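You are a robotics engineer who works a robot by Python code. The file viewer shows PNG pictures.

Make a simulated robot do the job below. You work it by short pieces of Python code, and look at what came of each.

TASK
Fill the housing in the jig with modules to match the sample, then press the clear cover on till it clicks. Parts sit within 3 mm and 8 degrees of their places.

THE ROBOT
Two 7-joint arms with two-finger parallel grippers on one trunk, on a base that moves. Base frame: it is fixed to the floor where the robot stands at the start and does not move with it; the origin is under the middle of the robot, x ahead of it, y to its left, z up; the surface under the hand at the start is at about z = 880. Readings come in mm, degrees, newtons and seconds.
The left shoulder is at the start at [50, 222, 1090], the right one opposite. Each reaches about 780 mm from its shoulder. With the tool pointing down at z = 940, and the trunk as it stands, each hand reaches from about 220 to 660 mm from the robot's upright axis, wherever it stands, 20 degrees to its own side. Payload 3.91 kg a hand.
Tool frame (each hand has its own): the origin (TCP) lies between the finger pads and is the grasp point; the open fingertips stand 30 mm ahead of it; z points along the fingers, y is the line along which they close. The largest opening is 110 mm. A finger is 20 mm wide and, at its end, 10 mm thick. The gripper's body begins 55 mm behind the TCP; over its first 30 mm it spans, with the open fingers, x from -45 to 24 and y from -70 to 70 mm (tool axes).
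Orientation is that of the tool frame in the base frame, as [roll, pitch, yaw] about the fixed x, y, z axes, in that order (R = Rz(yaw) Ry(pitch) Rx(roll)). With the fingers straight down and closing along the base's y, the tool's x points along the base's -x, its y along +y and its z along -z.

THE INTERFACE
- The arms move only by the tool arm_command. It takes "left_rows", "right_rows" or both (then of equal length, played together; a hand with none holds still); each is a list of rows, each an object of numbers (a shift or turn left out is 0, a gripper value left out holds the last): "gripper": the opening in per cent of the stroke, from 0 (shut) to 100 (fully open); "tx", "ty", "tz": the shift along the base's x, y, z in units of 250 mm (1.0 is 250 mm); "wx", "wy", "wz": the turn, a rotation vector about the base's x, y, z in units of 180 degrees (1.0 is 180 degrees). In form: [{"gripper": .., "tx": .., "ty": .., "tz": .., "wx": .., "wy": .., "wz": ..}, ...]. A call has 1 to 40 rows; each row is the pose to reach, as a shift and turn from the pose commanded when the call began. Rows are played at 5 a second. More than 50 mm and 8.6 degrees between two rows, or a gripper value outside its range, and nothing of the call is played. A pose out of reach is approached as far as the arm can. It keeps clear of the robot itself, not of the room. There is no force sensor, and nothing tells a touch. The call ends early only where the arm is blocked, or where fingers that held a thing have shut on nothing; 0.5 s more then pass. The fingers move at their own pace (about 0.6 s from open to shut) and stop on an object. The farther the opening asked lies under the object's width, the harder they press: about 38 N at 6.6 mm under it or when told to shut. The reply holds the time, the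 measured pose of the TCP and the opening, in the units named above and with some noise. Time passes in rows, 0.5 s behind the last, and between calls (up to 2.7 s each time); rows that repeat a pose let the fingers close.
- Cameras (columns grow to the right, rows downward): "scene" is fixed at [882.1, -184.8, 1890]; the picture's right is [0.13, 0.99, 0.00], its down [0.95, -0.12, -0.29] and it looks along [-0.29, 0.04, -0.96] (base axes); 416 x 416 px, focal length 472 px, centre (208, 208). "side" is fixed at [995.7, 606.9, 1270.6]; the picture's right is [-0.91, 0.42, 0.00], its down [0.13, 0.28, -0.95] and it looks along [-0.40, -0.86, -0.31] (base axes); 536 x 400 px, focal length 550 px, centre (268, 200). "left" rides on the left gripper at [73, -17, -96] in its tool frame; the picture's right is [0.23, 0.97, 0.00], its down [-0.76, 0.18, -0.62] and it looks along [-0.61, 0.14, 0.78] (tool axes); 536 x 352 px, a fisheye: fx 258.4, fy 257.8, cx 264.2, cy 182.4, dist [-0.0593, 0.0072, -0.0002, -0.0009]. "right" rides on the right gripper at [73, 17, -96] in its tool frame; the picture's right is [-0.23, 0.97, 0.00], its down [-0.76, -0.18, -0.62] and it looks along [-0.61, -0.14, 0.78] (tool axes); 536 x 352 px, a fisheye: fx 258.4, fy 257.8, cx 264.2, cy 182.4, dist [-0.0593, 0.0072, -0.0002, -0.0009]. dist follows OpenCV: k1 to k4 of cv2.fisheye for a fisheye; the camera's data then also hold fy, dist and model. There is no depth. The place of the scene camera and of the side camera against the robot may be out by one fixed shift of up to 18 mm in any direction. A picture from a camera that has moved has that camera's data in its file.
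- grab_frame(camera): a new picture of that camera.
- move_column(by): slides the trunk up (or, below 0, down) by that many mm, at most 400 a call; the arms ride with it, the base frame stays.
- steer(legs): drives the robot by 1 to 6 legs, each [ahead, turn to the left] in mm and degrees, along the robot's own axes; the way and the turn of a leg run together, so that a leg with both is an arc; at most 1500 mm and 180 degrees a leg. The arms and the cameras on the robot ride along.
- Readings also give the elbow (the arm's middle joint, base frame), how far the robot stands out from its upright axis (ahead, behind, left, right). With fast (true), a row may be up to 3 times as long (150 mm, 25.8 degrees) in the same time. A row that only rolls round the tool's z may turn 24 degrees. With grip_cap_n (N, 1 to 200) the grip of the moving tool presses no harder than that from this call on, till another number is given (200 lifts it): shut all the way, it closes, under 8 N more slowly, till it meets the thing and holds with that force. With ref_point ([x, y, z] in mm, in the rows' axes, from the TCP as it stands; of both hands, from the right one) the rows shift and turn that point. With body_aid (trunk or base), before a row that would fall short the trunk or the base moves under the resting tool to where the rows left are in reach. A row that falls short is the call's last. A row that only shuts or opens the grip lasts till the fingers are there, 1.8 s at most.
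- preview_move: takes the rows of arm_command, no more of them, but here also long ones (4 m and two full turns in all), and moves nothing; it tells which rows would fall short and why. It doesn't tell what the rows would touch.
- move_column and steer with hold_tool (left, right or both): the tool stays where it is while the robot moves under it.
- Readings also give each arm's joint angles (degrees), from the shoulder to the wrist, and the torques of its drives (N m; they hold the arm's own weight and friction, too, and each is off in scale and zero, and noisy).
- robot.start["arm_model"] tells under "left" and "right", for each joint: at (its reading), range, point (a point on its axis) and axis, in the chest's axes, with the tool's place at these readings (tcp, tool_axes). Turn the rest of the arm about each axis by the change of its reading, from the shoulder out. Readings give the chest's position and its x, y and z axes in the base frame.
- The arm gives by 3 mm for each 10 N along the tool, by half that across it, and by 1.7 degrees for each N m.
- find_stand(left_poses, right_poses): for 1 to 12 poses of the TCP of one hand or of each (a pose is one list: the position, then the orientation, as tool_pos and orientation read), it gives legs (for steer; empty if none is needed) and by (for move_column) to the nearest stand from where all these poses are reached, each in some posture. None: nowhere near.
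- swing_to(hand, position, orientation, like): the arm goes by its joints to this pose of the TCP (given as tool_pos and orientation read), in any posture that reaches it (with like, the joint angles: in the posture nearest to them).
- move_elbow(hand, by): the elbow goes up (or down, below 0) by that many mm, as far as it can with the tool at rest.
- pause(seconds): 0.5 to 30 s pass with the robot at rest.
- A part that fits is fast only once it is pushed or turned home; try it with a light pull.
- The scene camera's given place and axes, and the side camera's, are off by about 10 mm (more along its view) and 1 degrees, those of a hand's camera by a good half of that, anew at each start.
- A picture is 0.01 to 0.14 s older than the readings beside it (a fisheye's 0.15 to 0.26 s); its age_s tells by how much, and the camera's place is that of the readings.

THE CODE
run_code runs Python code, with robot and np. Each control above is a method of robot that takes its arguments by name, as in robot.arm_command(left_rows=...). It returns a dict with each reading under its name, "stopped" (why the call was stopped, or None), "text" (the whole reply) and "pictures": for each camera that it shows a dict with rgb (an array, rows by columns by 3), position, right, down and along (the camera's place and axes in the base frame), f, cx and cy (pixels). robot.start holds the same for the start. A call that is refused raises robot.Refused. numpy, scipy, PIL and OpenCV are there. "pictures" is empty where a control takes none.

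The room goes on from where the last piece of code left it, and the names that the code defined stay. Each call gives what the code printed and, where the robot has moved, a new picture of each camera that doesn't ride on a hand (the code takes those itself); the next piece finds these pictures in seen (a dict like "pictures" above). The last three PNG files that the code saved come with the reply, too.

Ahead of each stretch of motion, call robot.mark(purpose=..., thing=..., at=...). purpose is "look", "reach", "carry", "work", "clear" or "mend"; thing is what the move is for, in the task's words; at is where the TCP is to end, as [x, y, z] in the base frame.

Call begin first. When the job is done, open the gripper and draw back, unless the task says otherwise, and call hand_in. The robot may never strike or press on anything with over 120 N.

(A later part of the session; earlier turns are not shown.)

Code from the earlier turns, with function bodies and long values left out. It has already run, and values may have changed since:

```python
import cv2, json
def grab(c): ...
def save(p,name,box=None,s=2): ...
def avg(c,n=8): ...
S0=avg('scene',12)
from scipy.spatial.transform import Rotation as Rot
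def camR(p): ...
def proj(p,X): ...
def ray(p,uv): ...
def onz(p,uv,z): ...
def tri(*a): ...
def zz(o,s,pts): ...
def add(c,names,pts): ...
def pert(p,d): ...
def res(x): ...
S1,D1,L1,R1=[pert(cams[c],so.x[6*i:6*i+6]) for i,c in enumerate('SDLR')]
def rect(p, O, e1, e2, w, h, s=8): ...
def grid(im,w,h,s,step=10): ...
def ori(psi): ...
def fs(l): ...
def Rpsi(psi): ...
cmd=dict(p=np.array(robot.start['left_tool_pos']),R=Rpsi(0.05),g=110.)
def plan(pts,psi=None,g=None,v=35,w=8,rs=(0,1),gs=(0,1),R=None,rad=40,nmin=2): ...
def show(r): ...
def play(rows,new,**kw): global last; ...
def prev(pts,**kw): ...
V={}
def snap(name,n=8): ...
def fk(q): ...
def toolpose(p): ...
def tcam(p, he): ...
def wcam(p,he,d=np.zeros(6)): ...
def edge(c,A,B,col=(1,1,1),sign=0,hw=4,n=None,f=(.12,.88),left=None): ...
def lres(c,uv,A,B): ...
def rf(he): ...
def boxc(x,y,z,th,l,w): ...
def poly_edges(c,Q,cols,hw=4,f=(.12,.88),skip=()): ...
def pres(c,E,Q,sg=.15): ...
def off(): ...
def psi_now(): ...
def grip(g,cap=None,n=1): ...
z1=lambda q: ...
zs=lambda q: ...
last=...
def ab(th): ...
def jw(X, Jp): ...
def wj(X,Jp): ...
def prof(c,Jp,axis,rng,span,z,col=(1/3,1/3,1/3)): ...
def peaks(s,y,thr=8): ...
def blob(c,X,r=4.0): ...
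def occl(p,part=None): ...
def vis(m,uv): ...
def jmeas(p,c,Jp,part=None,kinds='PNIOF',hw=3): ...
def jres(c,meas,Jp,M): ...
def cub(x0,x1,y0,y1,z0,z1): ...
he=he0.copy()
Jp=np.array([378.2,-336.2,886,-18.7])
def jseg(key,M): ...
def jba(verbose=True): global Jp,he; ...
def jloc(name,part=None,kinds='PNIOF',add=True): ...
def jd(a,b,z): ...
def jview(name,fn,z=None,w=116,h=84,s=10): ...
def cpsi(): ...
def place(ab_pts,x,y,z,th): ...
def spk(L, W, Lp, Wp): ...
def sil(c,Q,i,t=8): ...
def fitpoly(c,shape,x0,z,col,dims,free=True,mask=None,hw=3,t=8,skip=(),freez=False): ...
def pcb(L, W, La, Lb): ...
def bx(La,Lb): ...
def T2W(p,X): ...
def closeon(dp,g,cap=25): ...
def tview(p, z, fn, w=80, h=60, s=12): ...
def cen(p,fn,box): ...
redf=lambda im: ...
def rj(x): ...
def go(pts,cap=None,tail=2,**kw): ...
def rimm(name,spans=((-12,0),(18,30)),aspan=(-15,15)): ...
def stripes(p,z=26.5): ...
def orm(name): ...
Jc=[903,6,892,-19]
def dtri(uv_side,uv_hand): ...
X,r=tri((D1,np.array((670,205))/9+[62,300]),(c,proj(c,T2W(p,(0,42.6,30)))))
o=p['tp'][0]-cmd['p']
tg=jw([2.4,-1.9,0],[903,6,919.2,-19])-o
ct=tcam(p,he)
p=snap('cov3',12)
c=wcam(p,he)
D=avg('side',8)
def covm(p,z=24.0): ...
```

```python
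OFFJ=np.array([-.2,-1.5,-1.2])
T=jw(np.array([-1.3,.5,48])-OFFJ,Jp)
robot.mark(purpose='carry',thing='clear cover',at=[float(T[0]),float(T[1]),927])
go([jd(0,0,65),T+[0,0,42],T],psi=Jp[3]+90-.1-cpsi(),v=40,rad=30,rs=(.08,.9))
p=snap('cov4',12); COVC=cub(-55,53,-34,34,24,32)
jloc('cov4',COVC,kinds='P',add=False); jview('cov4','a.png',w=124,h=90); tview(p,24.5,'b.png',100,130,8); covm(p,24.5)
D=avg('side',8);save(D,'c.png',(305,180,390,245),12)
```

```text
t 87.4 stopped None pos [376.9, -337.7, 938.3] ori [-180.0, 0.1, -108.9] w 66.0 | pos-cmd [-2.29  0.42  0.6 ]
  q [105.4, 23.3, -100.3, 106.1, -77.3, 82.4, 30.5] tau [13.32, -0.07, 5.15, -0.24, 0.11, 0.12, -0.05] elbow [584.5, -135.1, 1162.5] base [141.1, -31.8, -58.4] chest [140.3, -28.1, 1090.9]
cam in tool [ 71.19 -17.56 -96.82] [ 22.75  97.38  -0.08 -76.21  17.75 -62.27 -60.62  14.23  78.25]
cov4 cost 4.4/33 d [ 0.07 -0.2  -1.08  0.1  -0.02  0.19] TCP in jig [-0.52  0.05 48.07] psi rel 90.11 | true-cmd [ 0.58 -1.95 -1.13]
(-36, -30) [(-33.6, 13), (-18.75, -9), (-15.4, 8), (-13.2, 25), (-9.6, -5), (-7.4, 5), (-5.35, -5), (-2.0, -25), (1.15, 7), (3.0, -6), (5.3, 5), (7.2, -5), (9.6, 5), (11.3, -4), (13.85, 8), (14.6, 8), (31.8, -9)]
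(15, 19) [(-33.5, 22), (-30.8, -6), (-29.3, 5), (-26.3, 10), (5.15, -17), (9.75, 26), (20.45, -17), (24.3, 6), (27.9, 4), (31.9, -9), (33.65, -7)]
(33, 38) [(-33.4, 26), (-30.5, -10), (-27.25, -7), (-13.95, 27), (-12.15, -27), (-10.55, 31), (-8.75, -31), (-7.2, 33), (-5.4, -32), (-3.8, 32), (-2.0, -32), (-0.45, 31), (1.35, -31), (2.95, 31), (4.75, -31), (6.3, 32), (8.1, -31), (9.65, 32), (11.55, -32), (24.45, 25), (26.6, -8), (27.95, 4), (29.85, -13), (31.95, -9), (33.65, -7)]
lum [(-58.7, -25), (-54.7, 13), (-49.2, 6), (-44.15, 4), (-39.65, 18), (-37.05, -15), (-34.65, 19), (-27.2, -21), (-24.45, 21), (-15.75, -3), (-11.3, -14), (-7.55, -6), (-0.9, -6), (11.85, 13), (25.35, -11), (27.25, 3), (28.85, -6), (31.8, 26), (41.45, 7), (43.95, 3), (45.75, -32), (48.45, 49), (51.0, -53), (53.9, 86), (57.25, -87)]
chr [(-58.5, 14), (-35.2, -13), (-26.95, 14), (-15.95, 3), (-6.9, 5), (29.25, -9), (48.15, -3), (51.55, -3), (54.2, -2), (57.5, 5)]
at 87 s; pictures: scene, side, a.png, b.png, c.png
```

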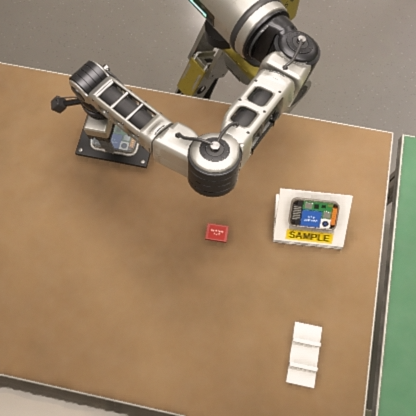

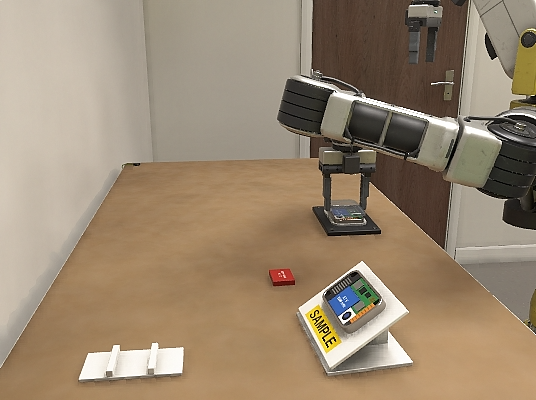

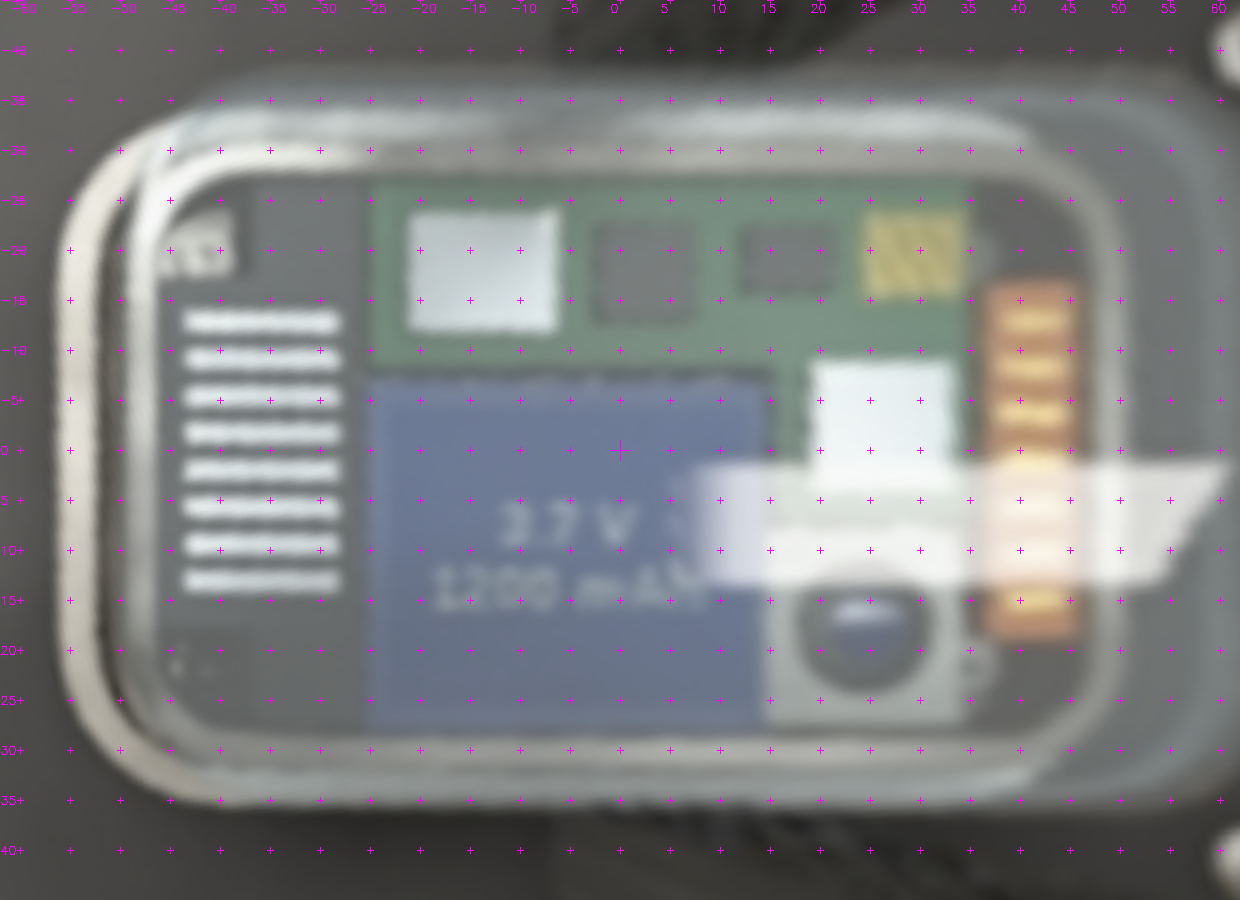

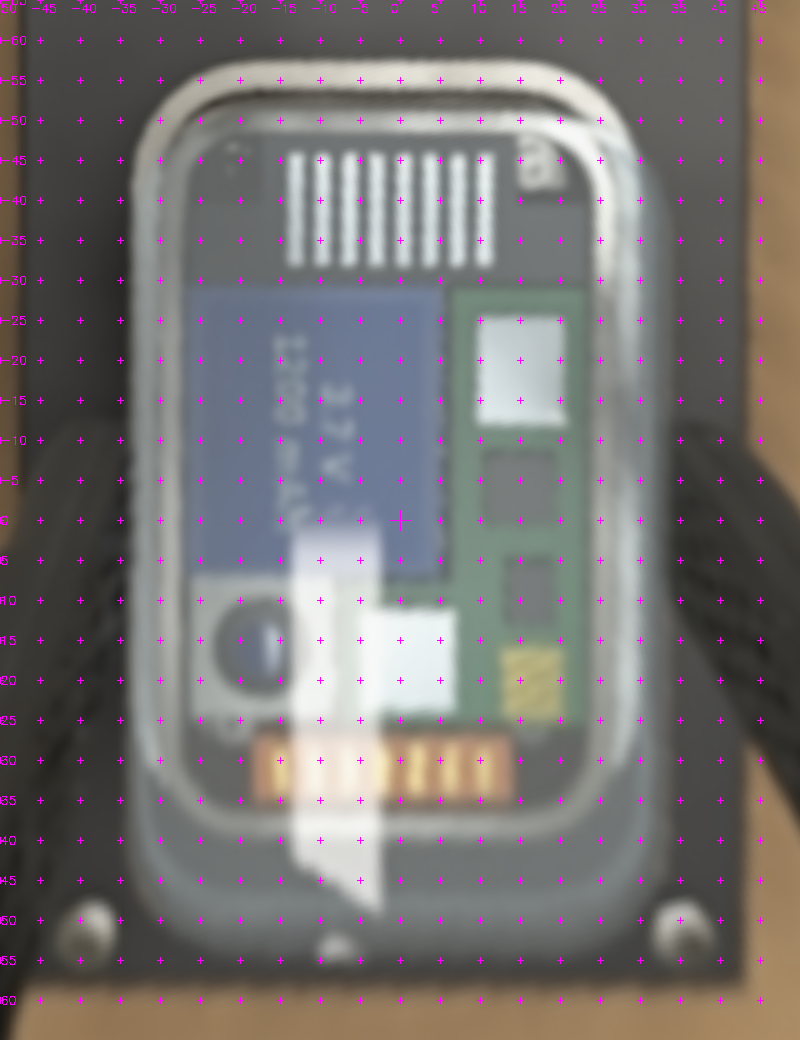

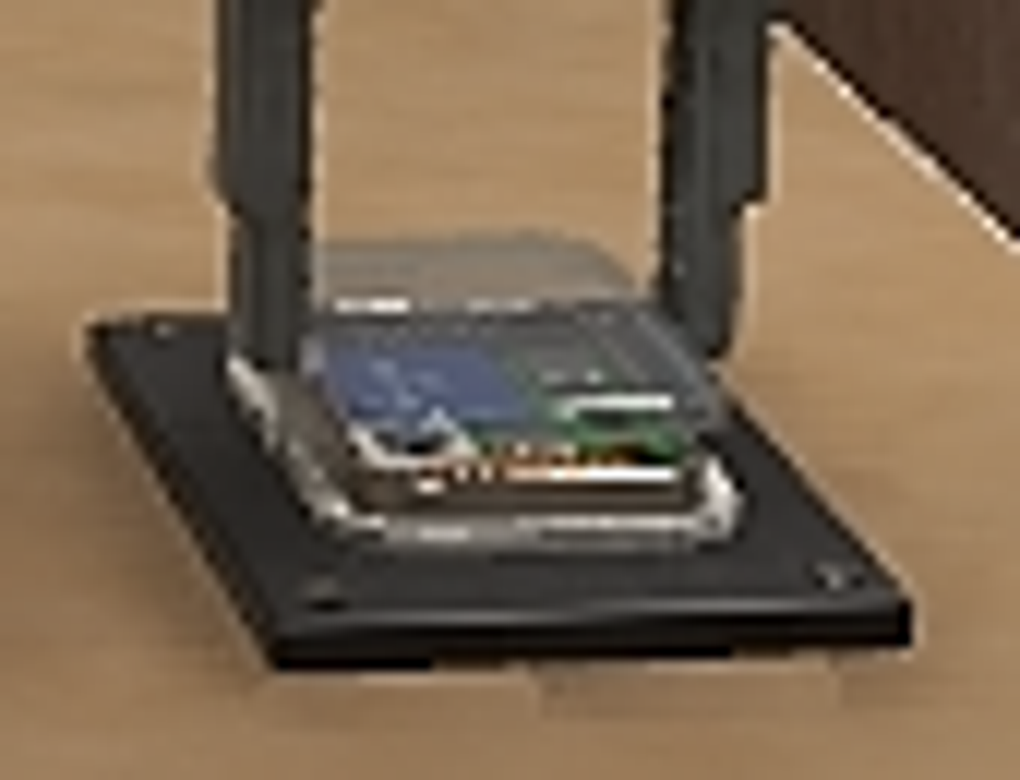

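```python
go([jd(-.45,.35,-5)],psi=-.1,v=2.5)
p=snap('cov5',10); tj,ps=jloc('cov5',COVC,kinds='P',add=False); jview('cov5','a.png',w=124,h=90); rimm('cov5',((-22,-14),(22,30)),(-12,-3))
```

```text
t 88.7 stopped None pos [377.8, -338.2, 931.4] ori [-180.0, 0.1, -108.9] w 66.0 | pos-cmd [-1.57  0.46 -1.3 ]
  q [104.9, 23.2, -100.7, 105.8, -78.0, 81.9, 30.4] tau [12.48, 0.45, 5.03, -0.35, 0.02, -0.02, -0.01] elbow [580.9, -140.0, 1158.5] base [141.2, -31.8, -58.4] chest [140.3, -28.1, 1090.9]
cam in tool [ 73.31 -17.55 -97.93] [ 22.69  97.39  -0.26 -76.19  17.58 -62.34 -60.66  14.34  78.19]
cov5 cost 4.5/33 d [-0.04 -0.13 -0.29  0.12 -0.01  0.16] TCP in jig [-1.7   0.86 42.54] psi rel 90.06 | true-cmd [-0.15 -1.49 -1.66]
 b (-22, -14) [(-33.95, 33), (-31.15, -14), (-27.55, -14), (-23.6, 34), (-11.9, -43), (-8.5, -12), (-6.8, 16), (11.65, 6), (16.05, -9), (29.0, 26), (31.25, -15), (32.7, 7), (35.6, -54)]
 b (22, 30) [(-34.2, 39), (-31.0, -14), (-27.8, -18), (-23.45, 10), (-15.3, -11), (-8.8, 50), (4.4, -12), (7.8, 10), (11.3, -9), (14.0, -47), (15.7, 9), (17.3, -23), (24.25, 21), (27.4, -27), (29.2, 25), (31.25, -9), (35.85, -53)]
 a [(-56.3, 89), (-52.6, -79), (-51.05, 10), (-49.2, 54), (-46.55, -53), (-43.5, 36), (-36.1, -4), (-30.1, 4), (-28.25, -35), (-24.95, 8), (15.7, 4), (19.15, 31), (33.7, -28), (36.9, 21), (45.05, -20), (47.65, 18), (50.35, -15), (55.4, -5)]
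at 89 s; pictures: scene, side, a.png
```

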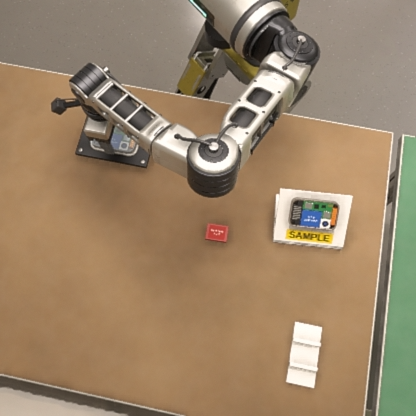

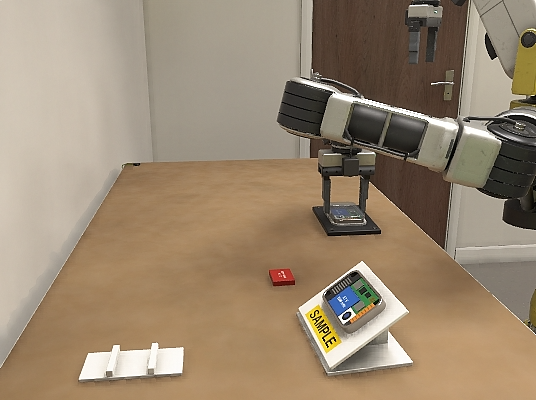

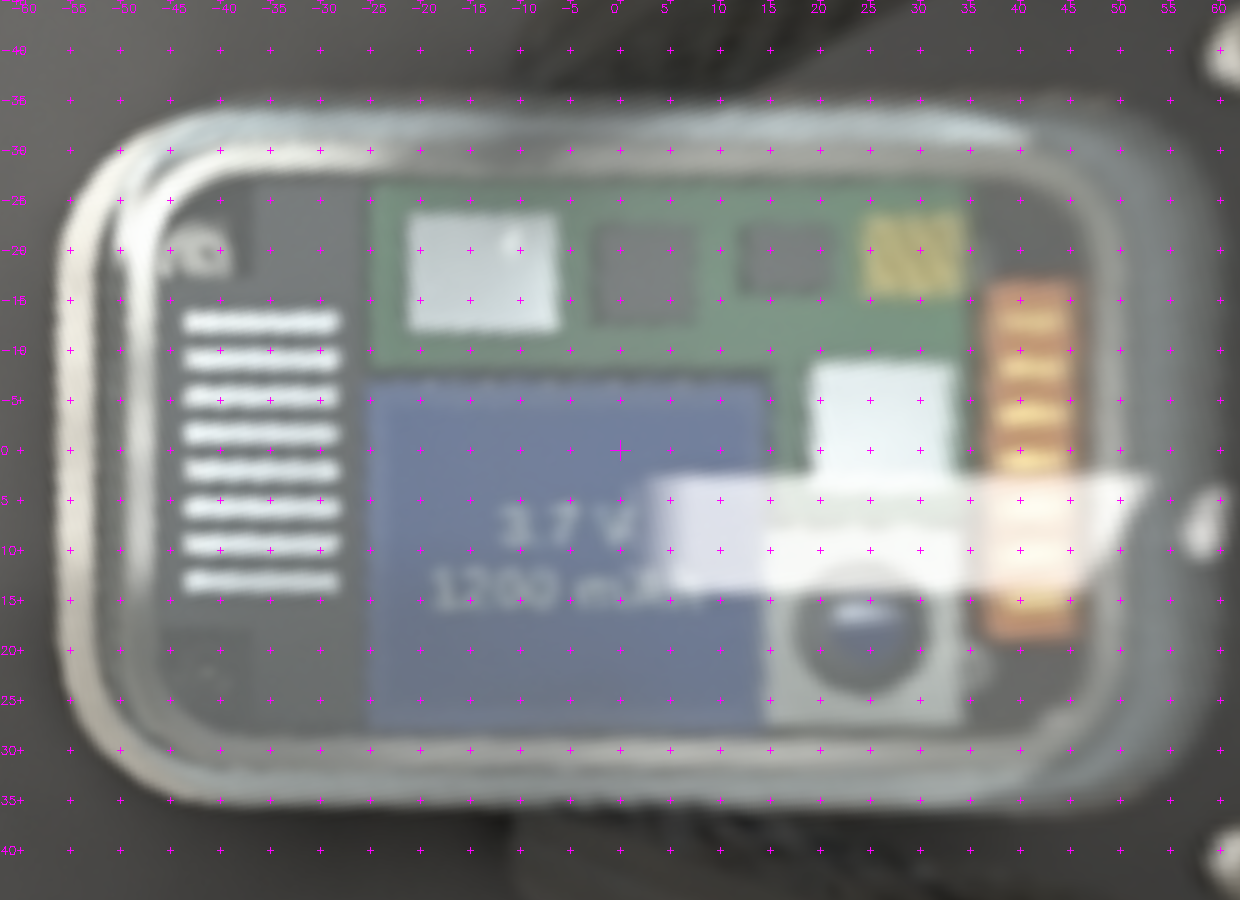

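```python
go([jd(.65,-.4,-.3),jd(.65,-.4,-4.4)],v=1.2,rad=.2)
p=snap('cov6',10); tj,ps=jloc('cov6',COVC,kinds='P',add=False); jview('cov6','a.png',w=124,h=90); tview(p,24.5,'b.png',100,130,8)
def jac(q):
    t,Rm,_=fk(q); Jm=np.zeros((6,7))
    for i in range(7):
        q2=np.array(q,float); q2[i]+=.01; t2,R2_,_=fk(q2)
        Jm[:3,i]=(t2-t)/1000/np.radians(.01); Jm[3:,i]=Rot.from_matrix(R2_@Rm.T).as_rotvec()/np.radians(.01)
    return Jm
tau0=np.mean([V[k]['read']['left_joint torques'] for k in ['cov4','cov5']],0)
def force():
    Jm=jac(last['left_joint angles']); w=1/np.array([.5,.5,.4,.4,.07,.07,.05])
    F=np.linalg.lstsq(Jm[:3].T*w[:,None],(np.array(last['left_joint torques'])-tau0)*w,rcond=None)[0]
    F=np.array(last['chest axes']).T@F; ea,eb=ab(Jp[3]); F=np.array([F@ea,F@eb,F[2]]); print('force by hand (a,b,z)',F); return F
force()
```

```text
t 90.6 stopped None pos [378.2, -338.1, 927.9] ori [179.9, 0.1, -108.9] w 66.0 | pos-cmd [-1.   -0.18 -0.4 ]
  q [105.5, 23.1, -102.0, 106.0, -77.7, 80.7, 30.3] tau [12.56, -0.44, 4.9, -0.6, -0.04, 0.17, -0.11] elbow [583.9, -135.0, 1158.9] base [141.1, -31.8, -58.4] chest [140.2, -28.1, 1090.6]
cam in tool [ 72.23 -17.75 -97.06] [ 22.72  97.38   0.04 -76.24  17.81 -62.21 -60.59  14.11  78.29]
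cov6 cost 4.6/33 d [-0.51  0.18 -0.24  0.11 -0.    0.19] TCP in jig [-0.85  0.9  38.6 ] psi rel 90.10 | true-cmd [ 0.05 -1.05 -1.2 ]
force by hand (a,b,z) [ 0.17  0.68 -0.76]
at 91 s; pictures: scene, side, a.png, b.png
```

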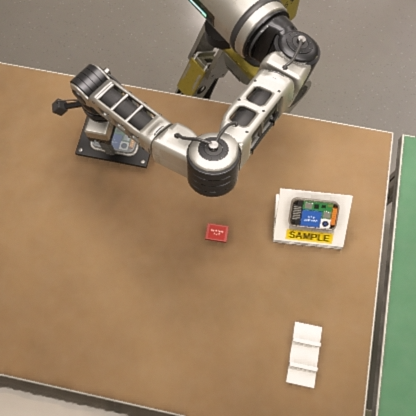

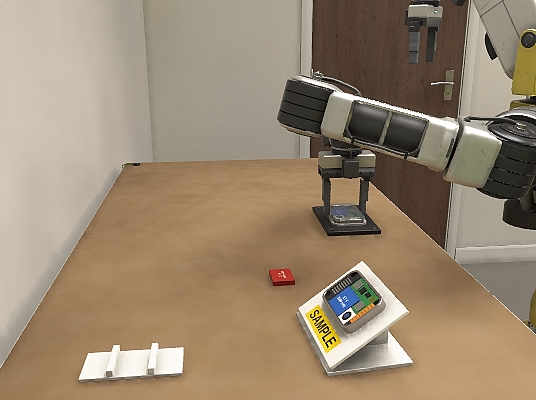

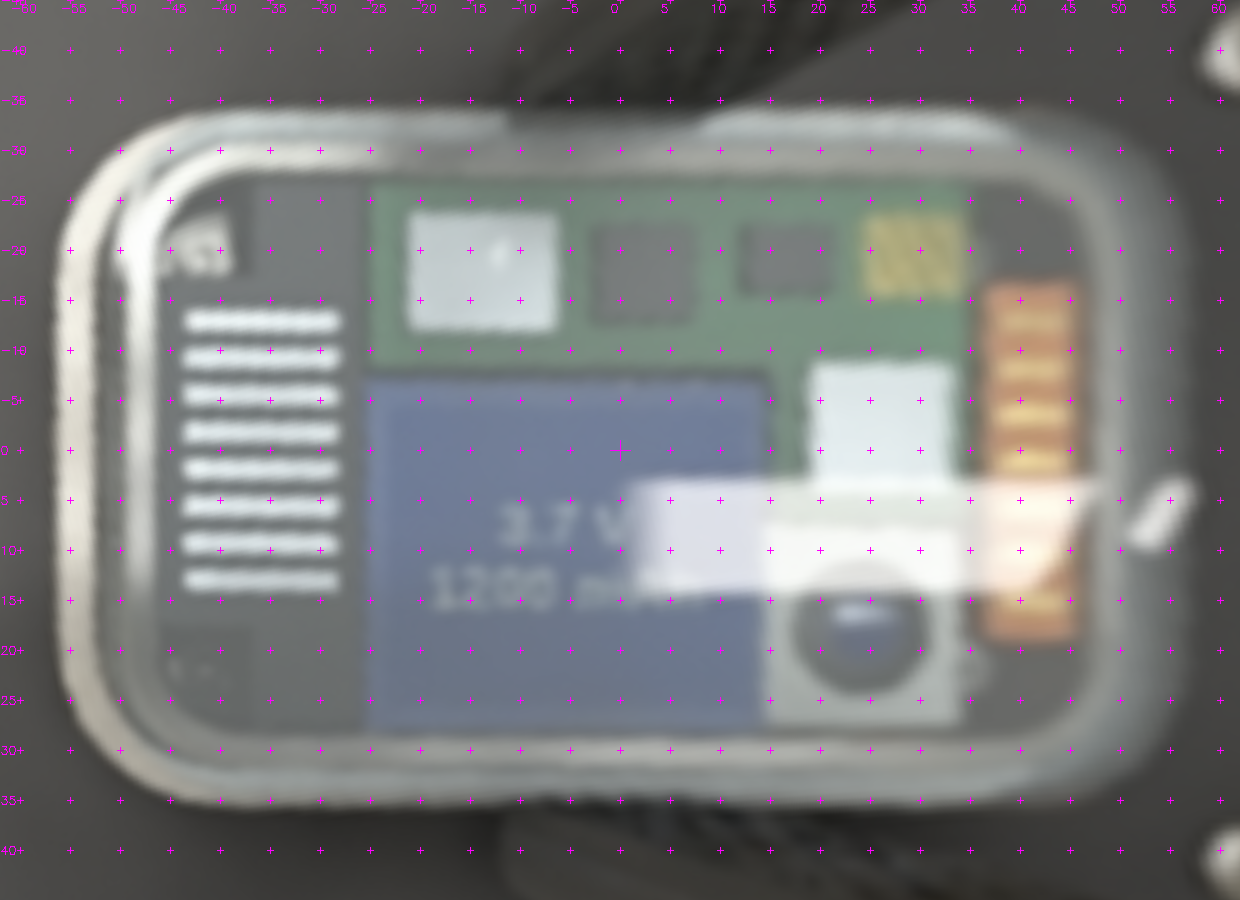

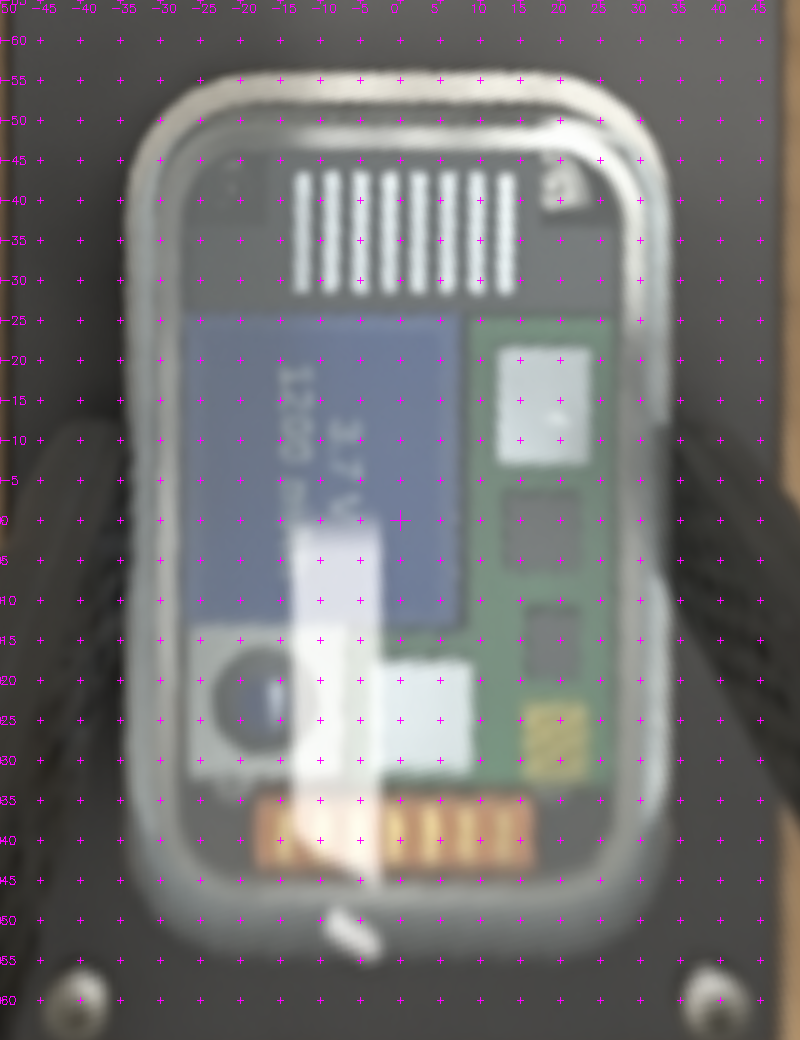

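```python
T=jw([-1,.5,37],Jp)
robot.mark(purpose='work',thing='clear cover',at=[float(v) for v in T])
go([jd(0,-.2,-5)],v=1.6)
p=snap('cov7',10); tj,ps=jloc('cov7',COVC,kinds='P',add=False); force(); tview(p,24.5,'b.png',100,130,8)
```

```text
t 92.3 stopped None pos [377.4, -337.7, 928.3] ori [180.0, -0.2, -109.0] w 66.0 | pos-cmd [-1.61  0.15  5.  ]
  q [105.3, 23.1, -102.0, 106.1, -77.9, 80.4, 30.4] tau [9.68, -0.69, 3.18, -0.46, -0.05, -0.13, -0.09] elbow [581.3, -140.1, 1161.5] base [141.1, -31.8, -58.4] chest [140.1, -27.7, 1090.6]
cam in tool [ 72.99 -17.51 -95.35] [ 22.81  97.36  -0.24 -76.12  17.68 -62.39 -60.71  14.42  78.15]
cov7 cost 5.9/32 d [-0.09 -0.32 -0.33  0.1  -0.    0.25] TCP in jig [-1.37  0.26 38.14] psi rel 90.08 | true-cmd [-0.47 -1.49  3.34]
force by hand (a,b,z) [-1.27 -0.01 -8.41]
at 92 s; pictures: scene, side, b.png
```

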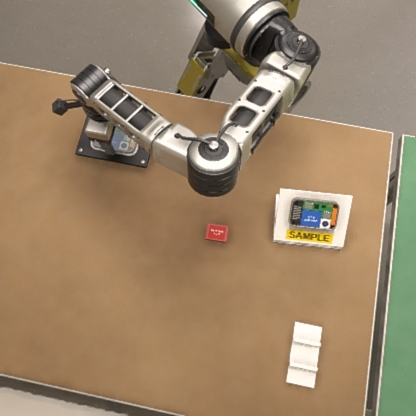

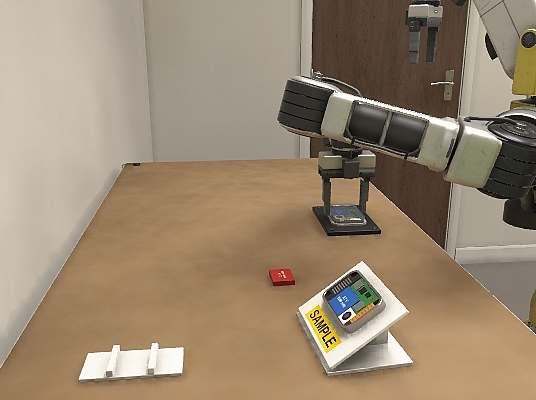

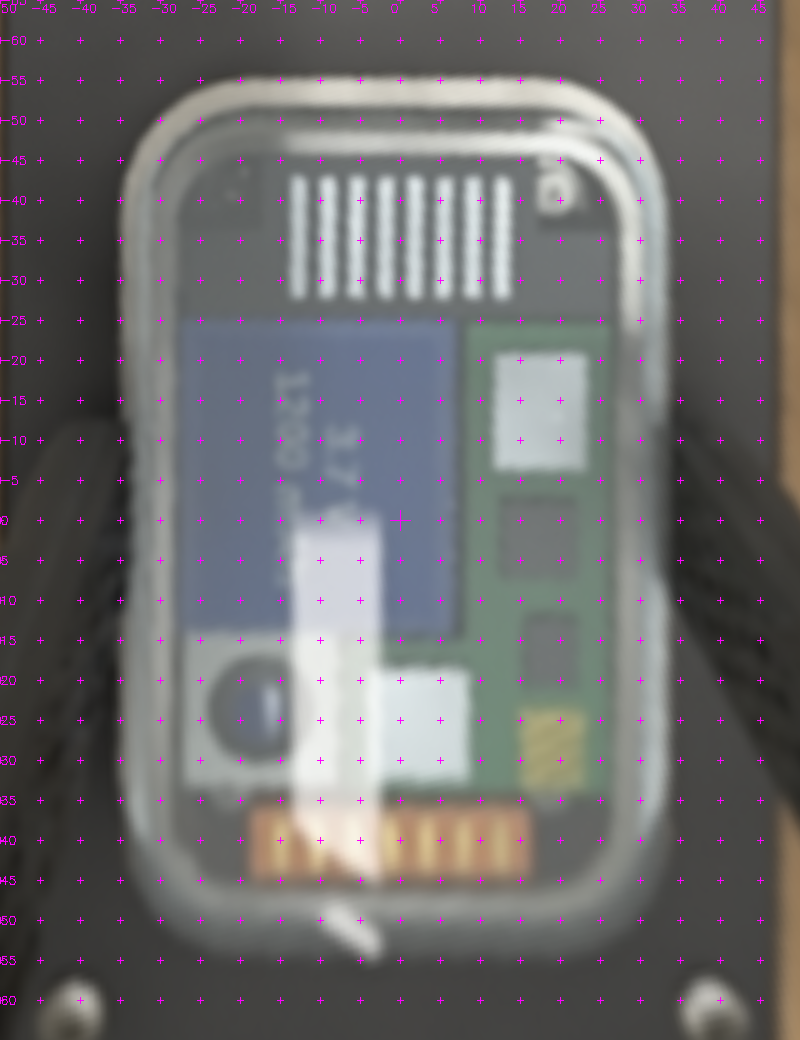

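```python
go([jd(0,0,-10)],v=2.5)
p=snap('cov8',10); tj,ps=jloc('cov8',COVC,kinds='P',add=False); force(); tview(p,24.5,'b.png',100,130,8); covm(p,24.5)
```

```text
t 94.2 stopped None pos [377.8, -338.6, 927.4] ori [180.0, -0.3, -109.0] w 66.0 | pos-cmd [-1.21 -0.75 14.1 ]
  q [105.0, 23.1, -102.0, 105.9, -78.2, 80.3, 30.3] tau [2.8, -2.83, -3.06, 0.64, -0.31, -0.8, -0.08] elbow [582.1, -137.1, 1159.4] base [141.2, -31.8, -58.4] chest [138.2, -26.8, 1089.9]
cam in tool [ 71.81 -16.83 -96.53] [ 22.91  97.34  -0.26 -76.24  17.78 -62.23 -60.53  14.46  78.28]
cov8 cost 5.4/32 d [-0.24  0.25 -1.18  0.1  -0.    0.23] TCP in jig [-1.13  0.24 36.9 ] psi rel 90.10 | true-cmd [-0.23 -1.51 12.1 ]
force by hand (a,b,z) [ -5.16  -0.69 -31.27]
(-36, -30) [(-35.1, 19), (-31.75, -6), (-28.8, -6), (-26.9, 7), (-18.75, -4), (-13.35, 18), (-2.3, -11), (8.8, -10), (14.95, -7), (23.65, 7), (30.7, 16), (33.6, -26)]
(15, 19) [(-35.05, 17), (-32.95, 10), (-27.15, 11), (7.2, -18), (12.05, 21), (23.7, -18), (26.3, -4), (28.5, -5), (30.8, 14), (33.75, -22)]
(33, 38) [(-35.05, 22), (-32.9, 7), (-31.35, -8), (-27.85, -6), (-13.5, 28), (-11.55, -28), (-9.85, 32), (-7.9, -31), (-6.2, 33), (-4.25, -33), (-2.55, 32), (-0.55, -32), (1.15, 32), (3.1, -33), (4.8, 33), (6.75, -32), (8.45, 33), (10.4, -33), (12.1, 34), (14.2, -33), (28.15, 21), (30.3, -4), (31.65, 9), (33.7, -31)]
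lum [(-54.2, 14), (-50.8, 18), (-47.55, -15), (-44.85, 26), (-36.4, -22), (-33.5, 19), (-30.45, -3), (-19.1, -15), (-17.15, 3), (-14.95, -5), (1.25, -8), (6.1, 8), (20.8, -8), (22.9, 3), (24.7, -6), (27.85, 27), (38.55, 3), (43.05, -32), (46.0, 62), (48.7, -55), (51.8, 68), (55.2, -89)]
chr [(-45.5, -16), (-36.2, 15), (-14.35, 5), (25.15, -10), (45.65, -3), (51.9, -6), (55.4, 5)]
at 94 s; pictures: scene, side, b.png
```

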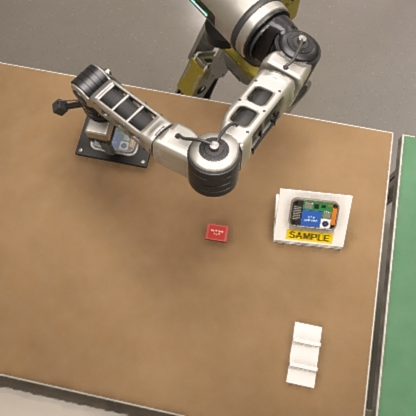

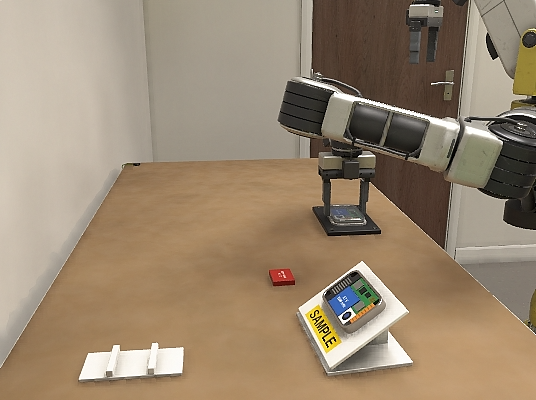

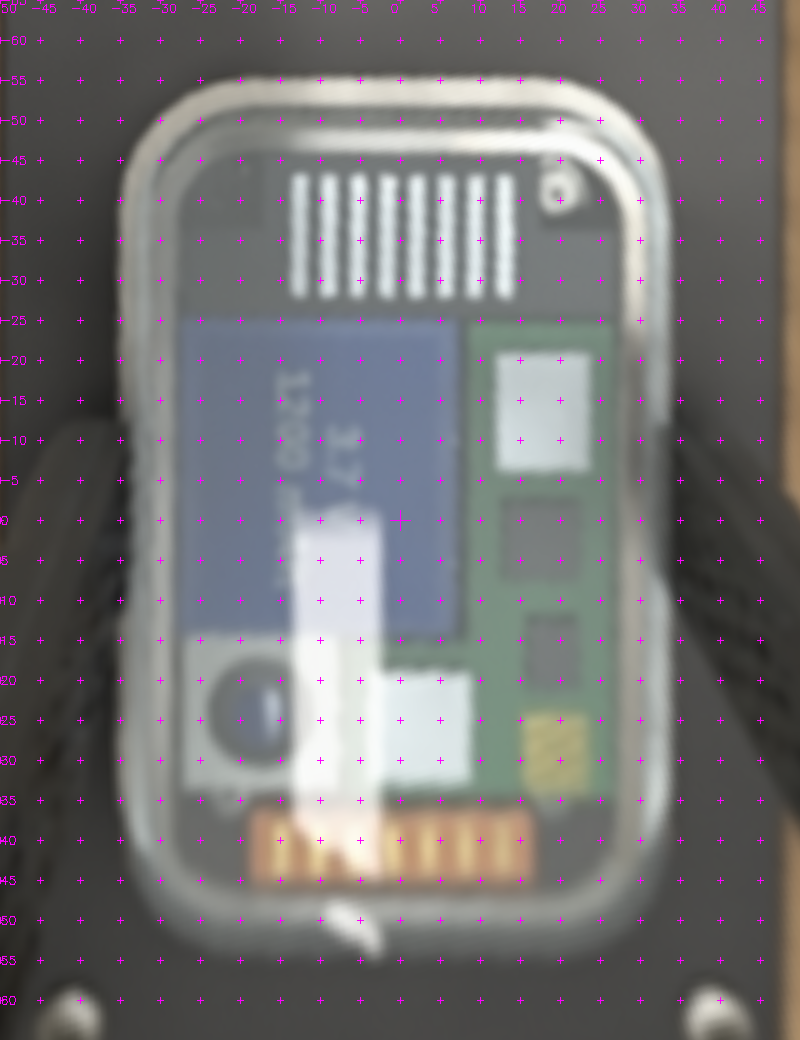

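```python
go([jd(0,0,16.6)],v=4.5)
p=snap('cov9',10); tj,ps=jloc('cov9',COVC,kinds='P',add=False); force(); tview(p,24.5,'b.png',100,130,8); covm(p,24.5)
def hscale(v):
    ct=tcam(V[v],he); pk=peaks(*prof(ct,[0,0,0,0],'b',(-50,50),(3,13),24.5,(1,0,0)),15); print(v,[a for a,b in pk])
for v in ['cov6','cov7','cov8','cov9']: hscale(v)
```

```text
t 96.1 stopped None pos [378.0, -339.1, 928.6] ori [180.0, 0.0, -108.9] w 66.0 | pos-cmd [-1.01 -1.25 -1.3 ]
  q [105.3, 22.9, -101.8, 106.0, -77.8, 80.9, 30.5] tau [13.35, 0.57, 5.88, -0.14, 0.07, 0.1, -0.03] elbow [582.2, -137.1, 1159.6] base [141.2, -31.8, -58.4] chest [139.8, -28.0, 1090.1]
cam in tool [ 71.65 -16.39 -97.  ] [ 22.78  97.37  -0.02 -76.    17.77 -62.52 -60.87  14.25  78.05]
cov9 cost 5.7/33 d [-0.67  0.29 -1.32  0.13 -0.01  0.15] TCP in jig [-1.34  0.08 38.34] psi rel 90.08 | true-cmd [-0.44 -1.67 -3.06]
force by hand (a,b,z) [0.27 0.06 2.15]
(-36, -30) [(-34.45, 20), (-31.75, -5), (-28.8, -7), (-26.9, 8), (-18.8, -5), (-13.5, 18), (-2.35, -11), (8.8, -10), (15.0, -6), (23.5, 6), (27.55, 4), (30.55, 9), (33.0, -22)]
(15, 19) [(-34.95, 15), (-33.05, 10), (-27.1, 11), (7.15, -17), (12.1, 22), (23.65, -18), (30.85, 8), (33.2, -19)]
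(33, 38) [(-34.95, 22), (-32.85, 7), (-31.3, -7), (-27.85, -6), (-13.5, 28), (-11.55, -28), (-9.85, 33), (-7.9, -31), (-6.2, 33), (-4.2, -33), (-2.5, 32), (-0.55, -32), (1.15, 32), (3.1, -33), (4.8, 33), (6.75, -32), (8.45, 33), (10.4, -32), (12.1, 33), (14.15, -32), (28.1, 24), (30.4, -6), (31.5, 4), (33.25, -27)]
lum [(-54.4, 16), (-50.6, 16), (-47.55, -15), (-44.9, 27), (-36.45, -22), (-33.45, 19), (-30.5, -3), (-19.1, -15), (-17.1, 3), (-15.05, -6), (-0.65, -6), (1.85, -3), (6.2, 8), (20.9, -8), (22.95, 3), (24.7, -6), (27.9, 27), (38.4, 3), (43.05, -32), (46.05, 60), (48.7, -51), (50.45, -10), (51.9, 67), (55.35, -86)]
chr [(-45.5, -15), (-36.2, 14), (-14.3, 4), (25.15, -9), (45.8, -3), (51.8, -6), (55.6, 5)]
cov6 [-43.1, -34.8, -31.55, -17.7, 28.45, 43.4, 46.3, 49.05]
cov7 [-44.3, -35.85, -32.8, -18.75, 27.8, 42.75, 45.75, 48.4]
cov8 [-44.9, -36.4, -33.15, -19.15, 27.85, 43.05, 45.95, 48.7]
cov9 [-44.9, -36.4, -33.15, -19.05, 27.85, 43.1, 46.0, 48.65]
at 96 s; pictures: scene, side, b.png
```

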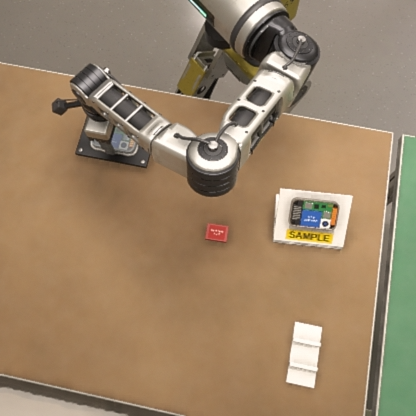

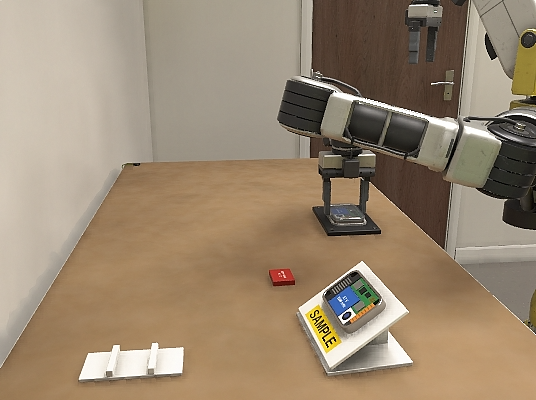

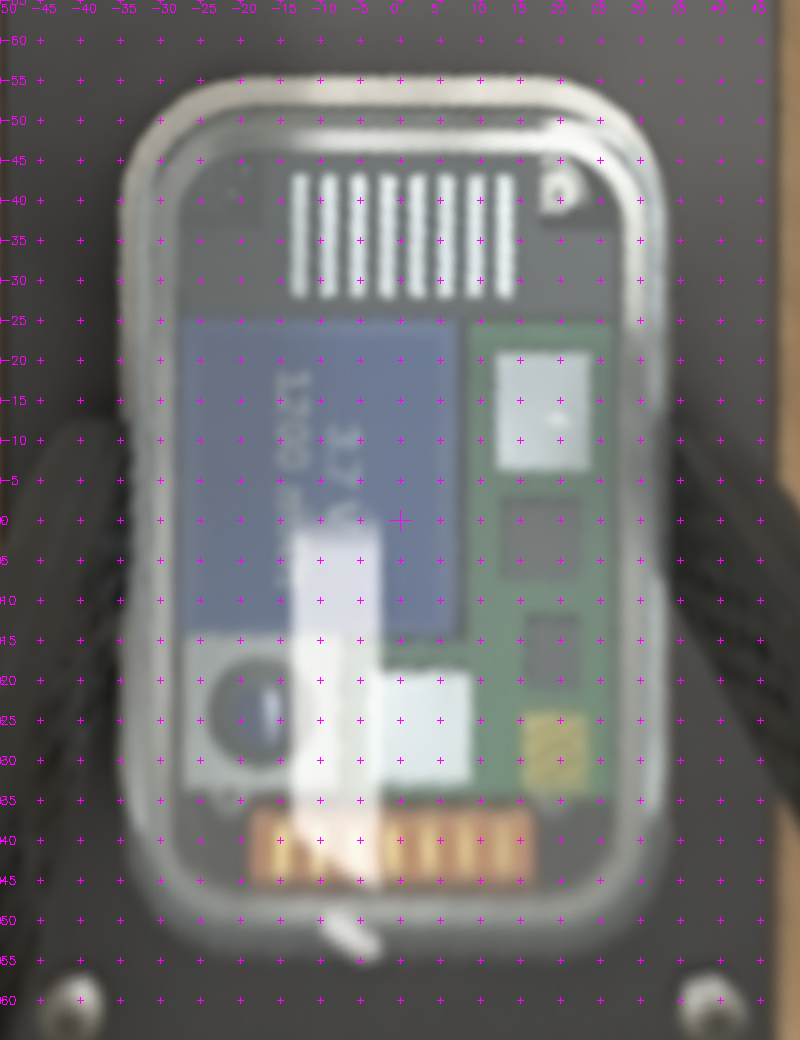

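```python
go([jd(0,0,-3.8)],v=2,tail=1); force()
robot.mark(purpose='clear',thing='clear cover',at=[379,-338,1030])
grip(82)
p=snap('end1',8); jloc('end1',None,kinds='P',add=False); jview('end1','a.png',z=9.6,w=124,h=90)
go([jd(0,0,104)],g=110,gs=(.25,1),v=30)
p=snap('end2',10); jloc('end2',None,kinds='P',add=False); jview('end2','b.png',z=9.6,w=124,h=90)
D=avg('side',8); S=avg('scene',8)
R_=avg('right',6)
ims=[cv2.resize(D['rgb'][190:245,305:390],(765,495),interpolation=cv2.INTER_CUBIC),cv2.resize(R_['rgb'][15:92,395:475],(514,495),interpolation=cv2.INTER_CUBIC)]
df=np.abs(S['rgb']*S0['rgb'].mean()/S['rgb'].mean()-S0['rgb'])*3
row2=np.hstack([cv2.resize(df[140:400,140:400],(495,495)),cv2.resize(S['rgb'][105:175,62:173],(784,495),interpolation=cv2.INTER_CUBIC)])
save(np.vstack([np.hstack(ims),row2]),'c.png',s=1)
```

```text
t 96.8 stopped None pos [377.9, -339.0, 927.0] ori [179.9, -0.4, -109.0] w 66.0 | pos-cmd [-1.11 -1.15  0.9 ]
  q [105.1, 23.2, -101.8, 106.1, -78.1, 80.4, 30.5] tau [11.34, 0.31, 4.47, -0.02, -0.07, 0.02, -0.07] elbow [582.0, -139.5, 1162.5] base [141.2, -31.8, -58.4] chest [139.7, -27.7, 1090.2]
force by hand (a,b,z) [-0.51  0.43 -3.54]
t 97.5 stopped None pos [377.3, -338.0, 925.2] ori [179.9, -0.4, -109.0] w 82.3 | pos-cmd [-1.71 -0.15 -0.9 ]
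  q [104.9, 23.3, -102.0, 106.2, -78.4, 80.2, 30.5] tau [12.99, -0.3, 4.89, -0.79, 0.06, 0.1, 0.02] elbow [581.4, -138.9, 1160.7] base [141.2, -31.8, -58.4] chest [139.6, -27.9, 1090.0]
cam in tool [ 71.47 -17.23 -96.33] [ 22.89  97.34  -0.03 -76.05  17.87 -62.42 -60.76  14.31  78.13]
end1 cost 7.9/34 d [ 0.86 -0.97 -0.4   0.19 -0.04  0.23] TCP in jig [-1.2   1.3  35.46] psi rel 90.09 | true-cmd [-0.3  -0.45 -2.14]
t 99.1 stopped None pos [376.7, -336.7, 1029.5] ori [179.8, 0.0, -108.9] w 107.4 | pos-cmd [-2.31  1.15 -0.6 ]
  q [113.9, 23.1, -93.4, 101.1, -67.2, 91.6, 27.6] tau [12.13, -0.02, 4.95, -1.68, 0.03, 0.06, -0.12] elbow [575.5, -125.5, 1203.7] base [141.2, -31.8, -58.4] chest [139.8, -27.9, 1090.1]
cam in tool [ 71.3  -16.15 -96.66] [ 22.86  97.35  -0.05 -76.29  17.88 -62.13 -60.48  14.24  78.36]
end2 cost 10.9/69 d [ 0.34 -0.83 -1.48  0.18 -0.08  0.14] TCP in jig [ -0.29  -0.72 138.72] psi rel 90.09 | true-cmd [ 0.61 -2.47 -2.88]
at 99 s; pictures: scene, side, a.png, b.png, c.png
```

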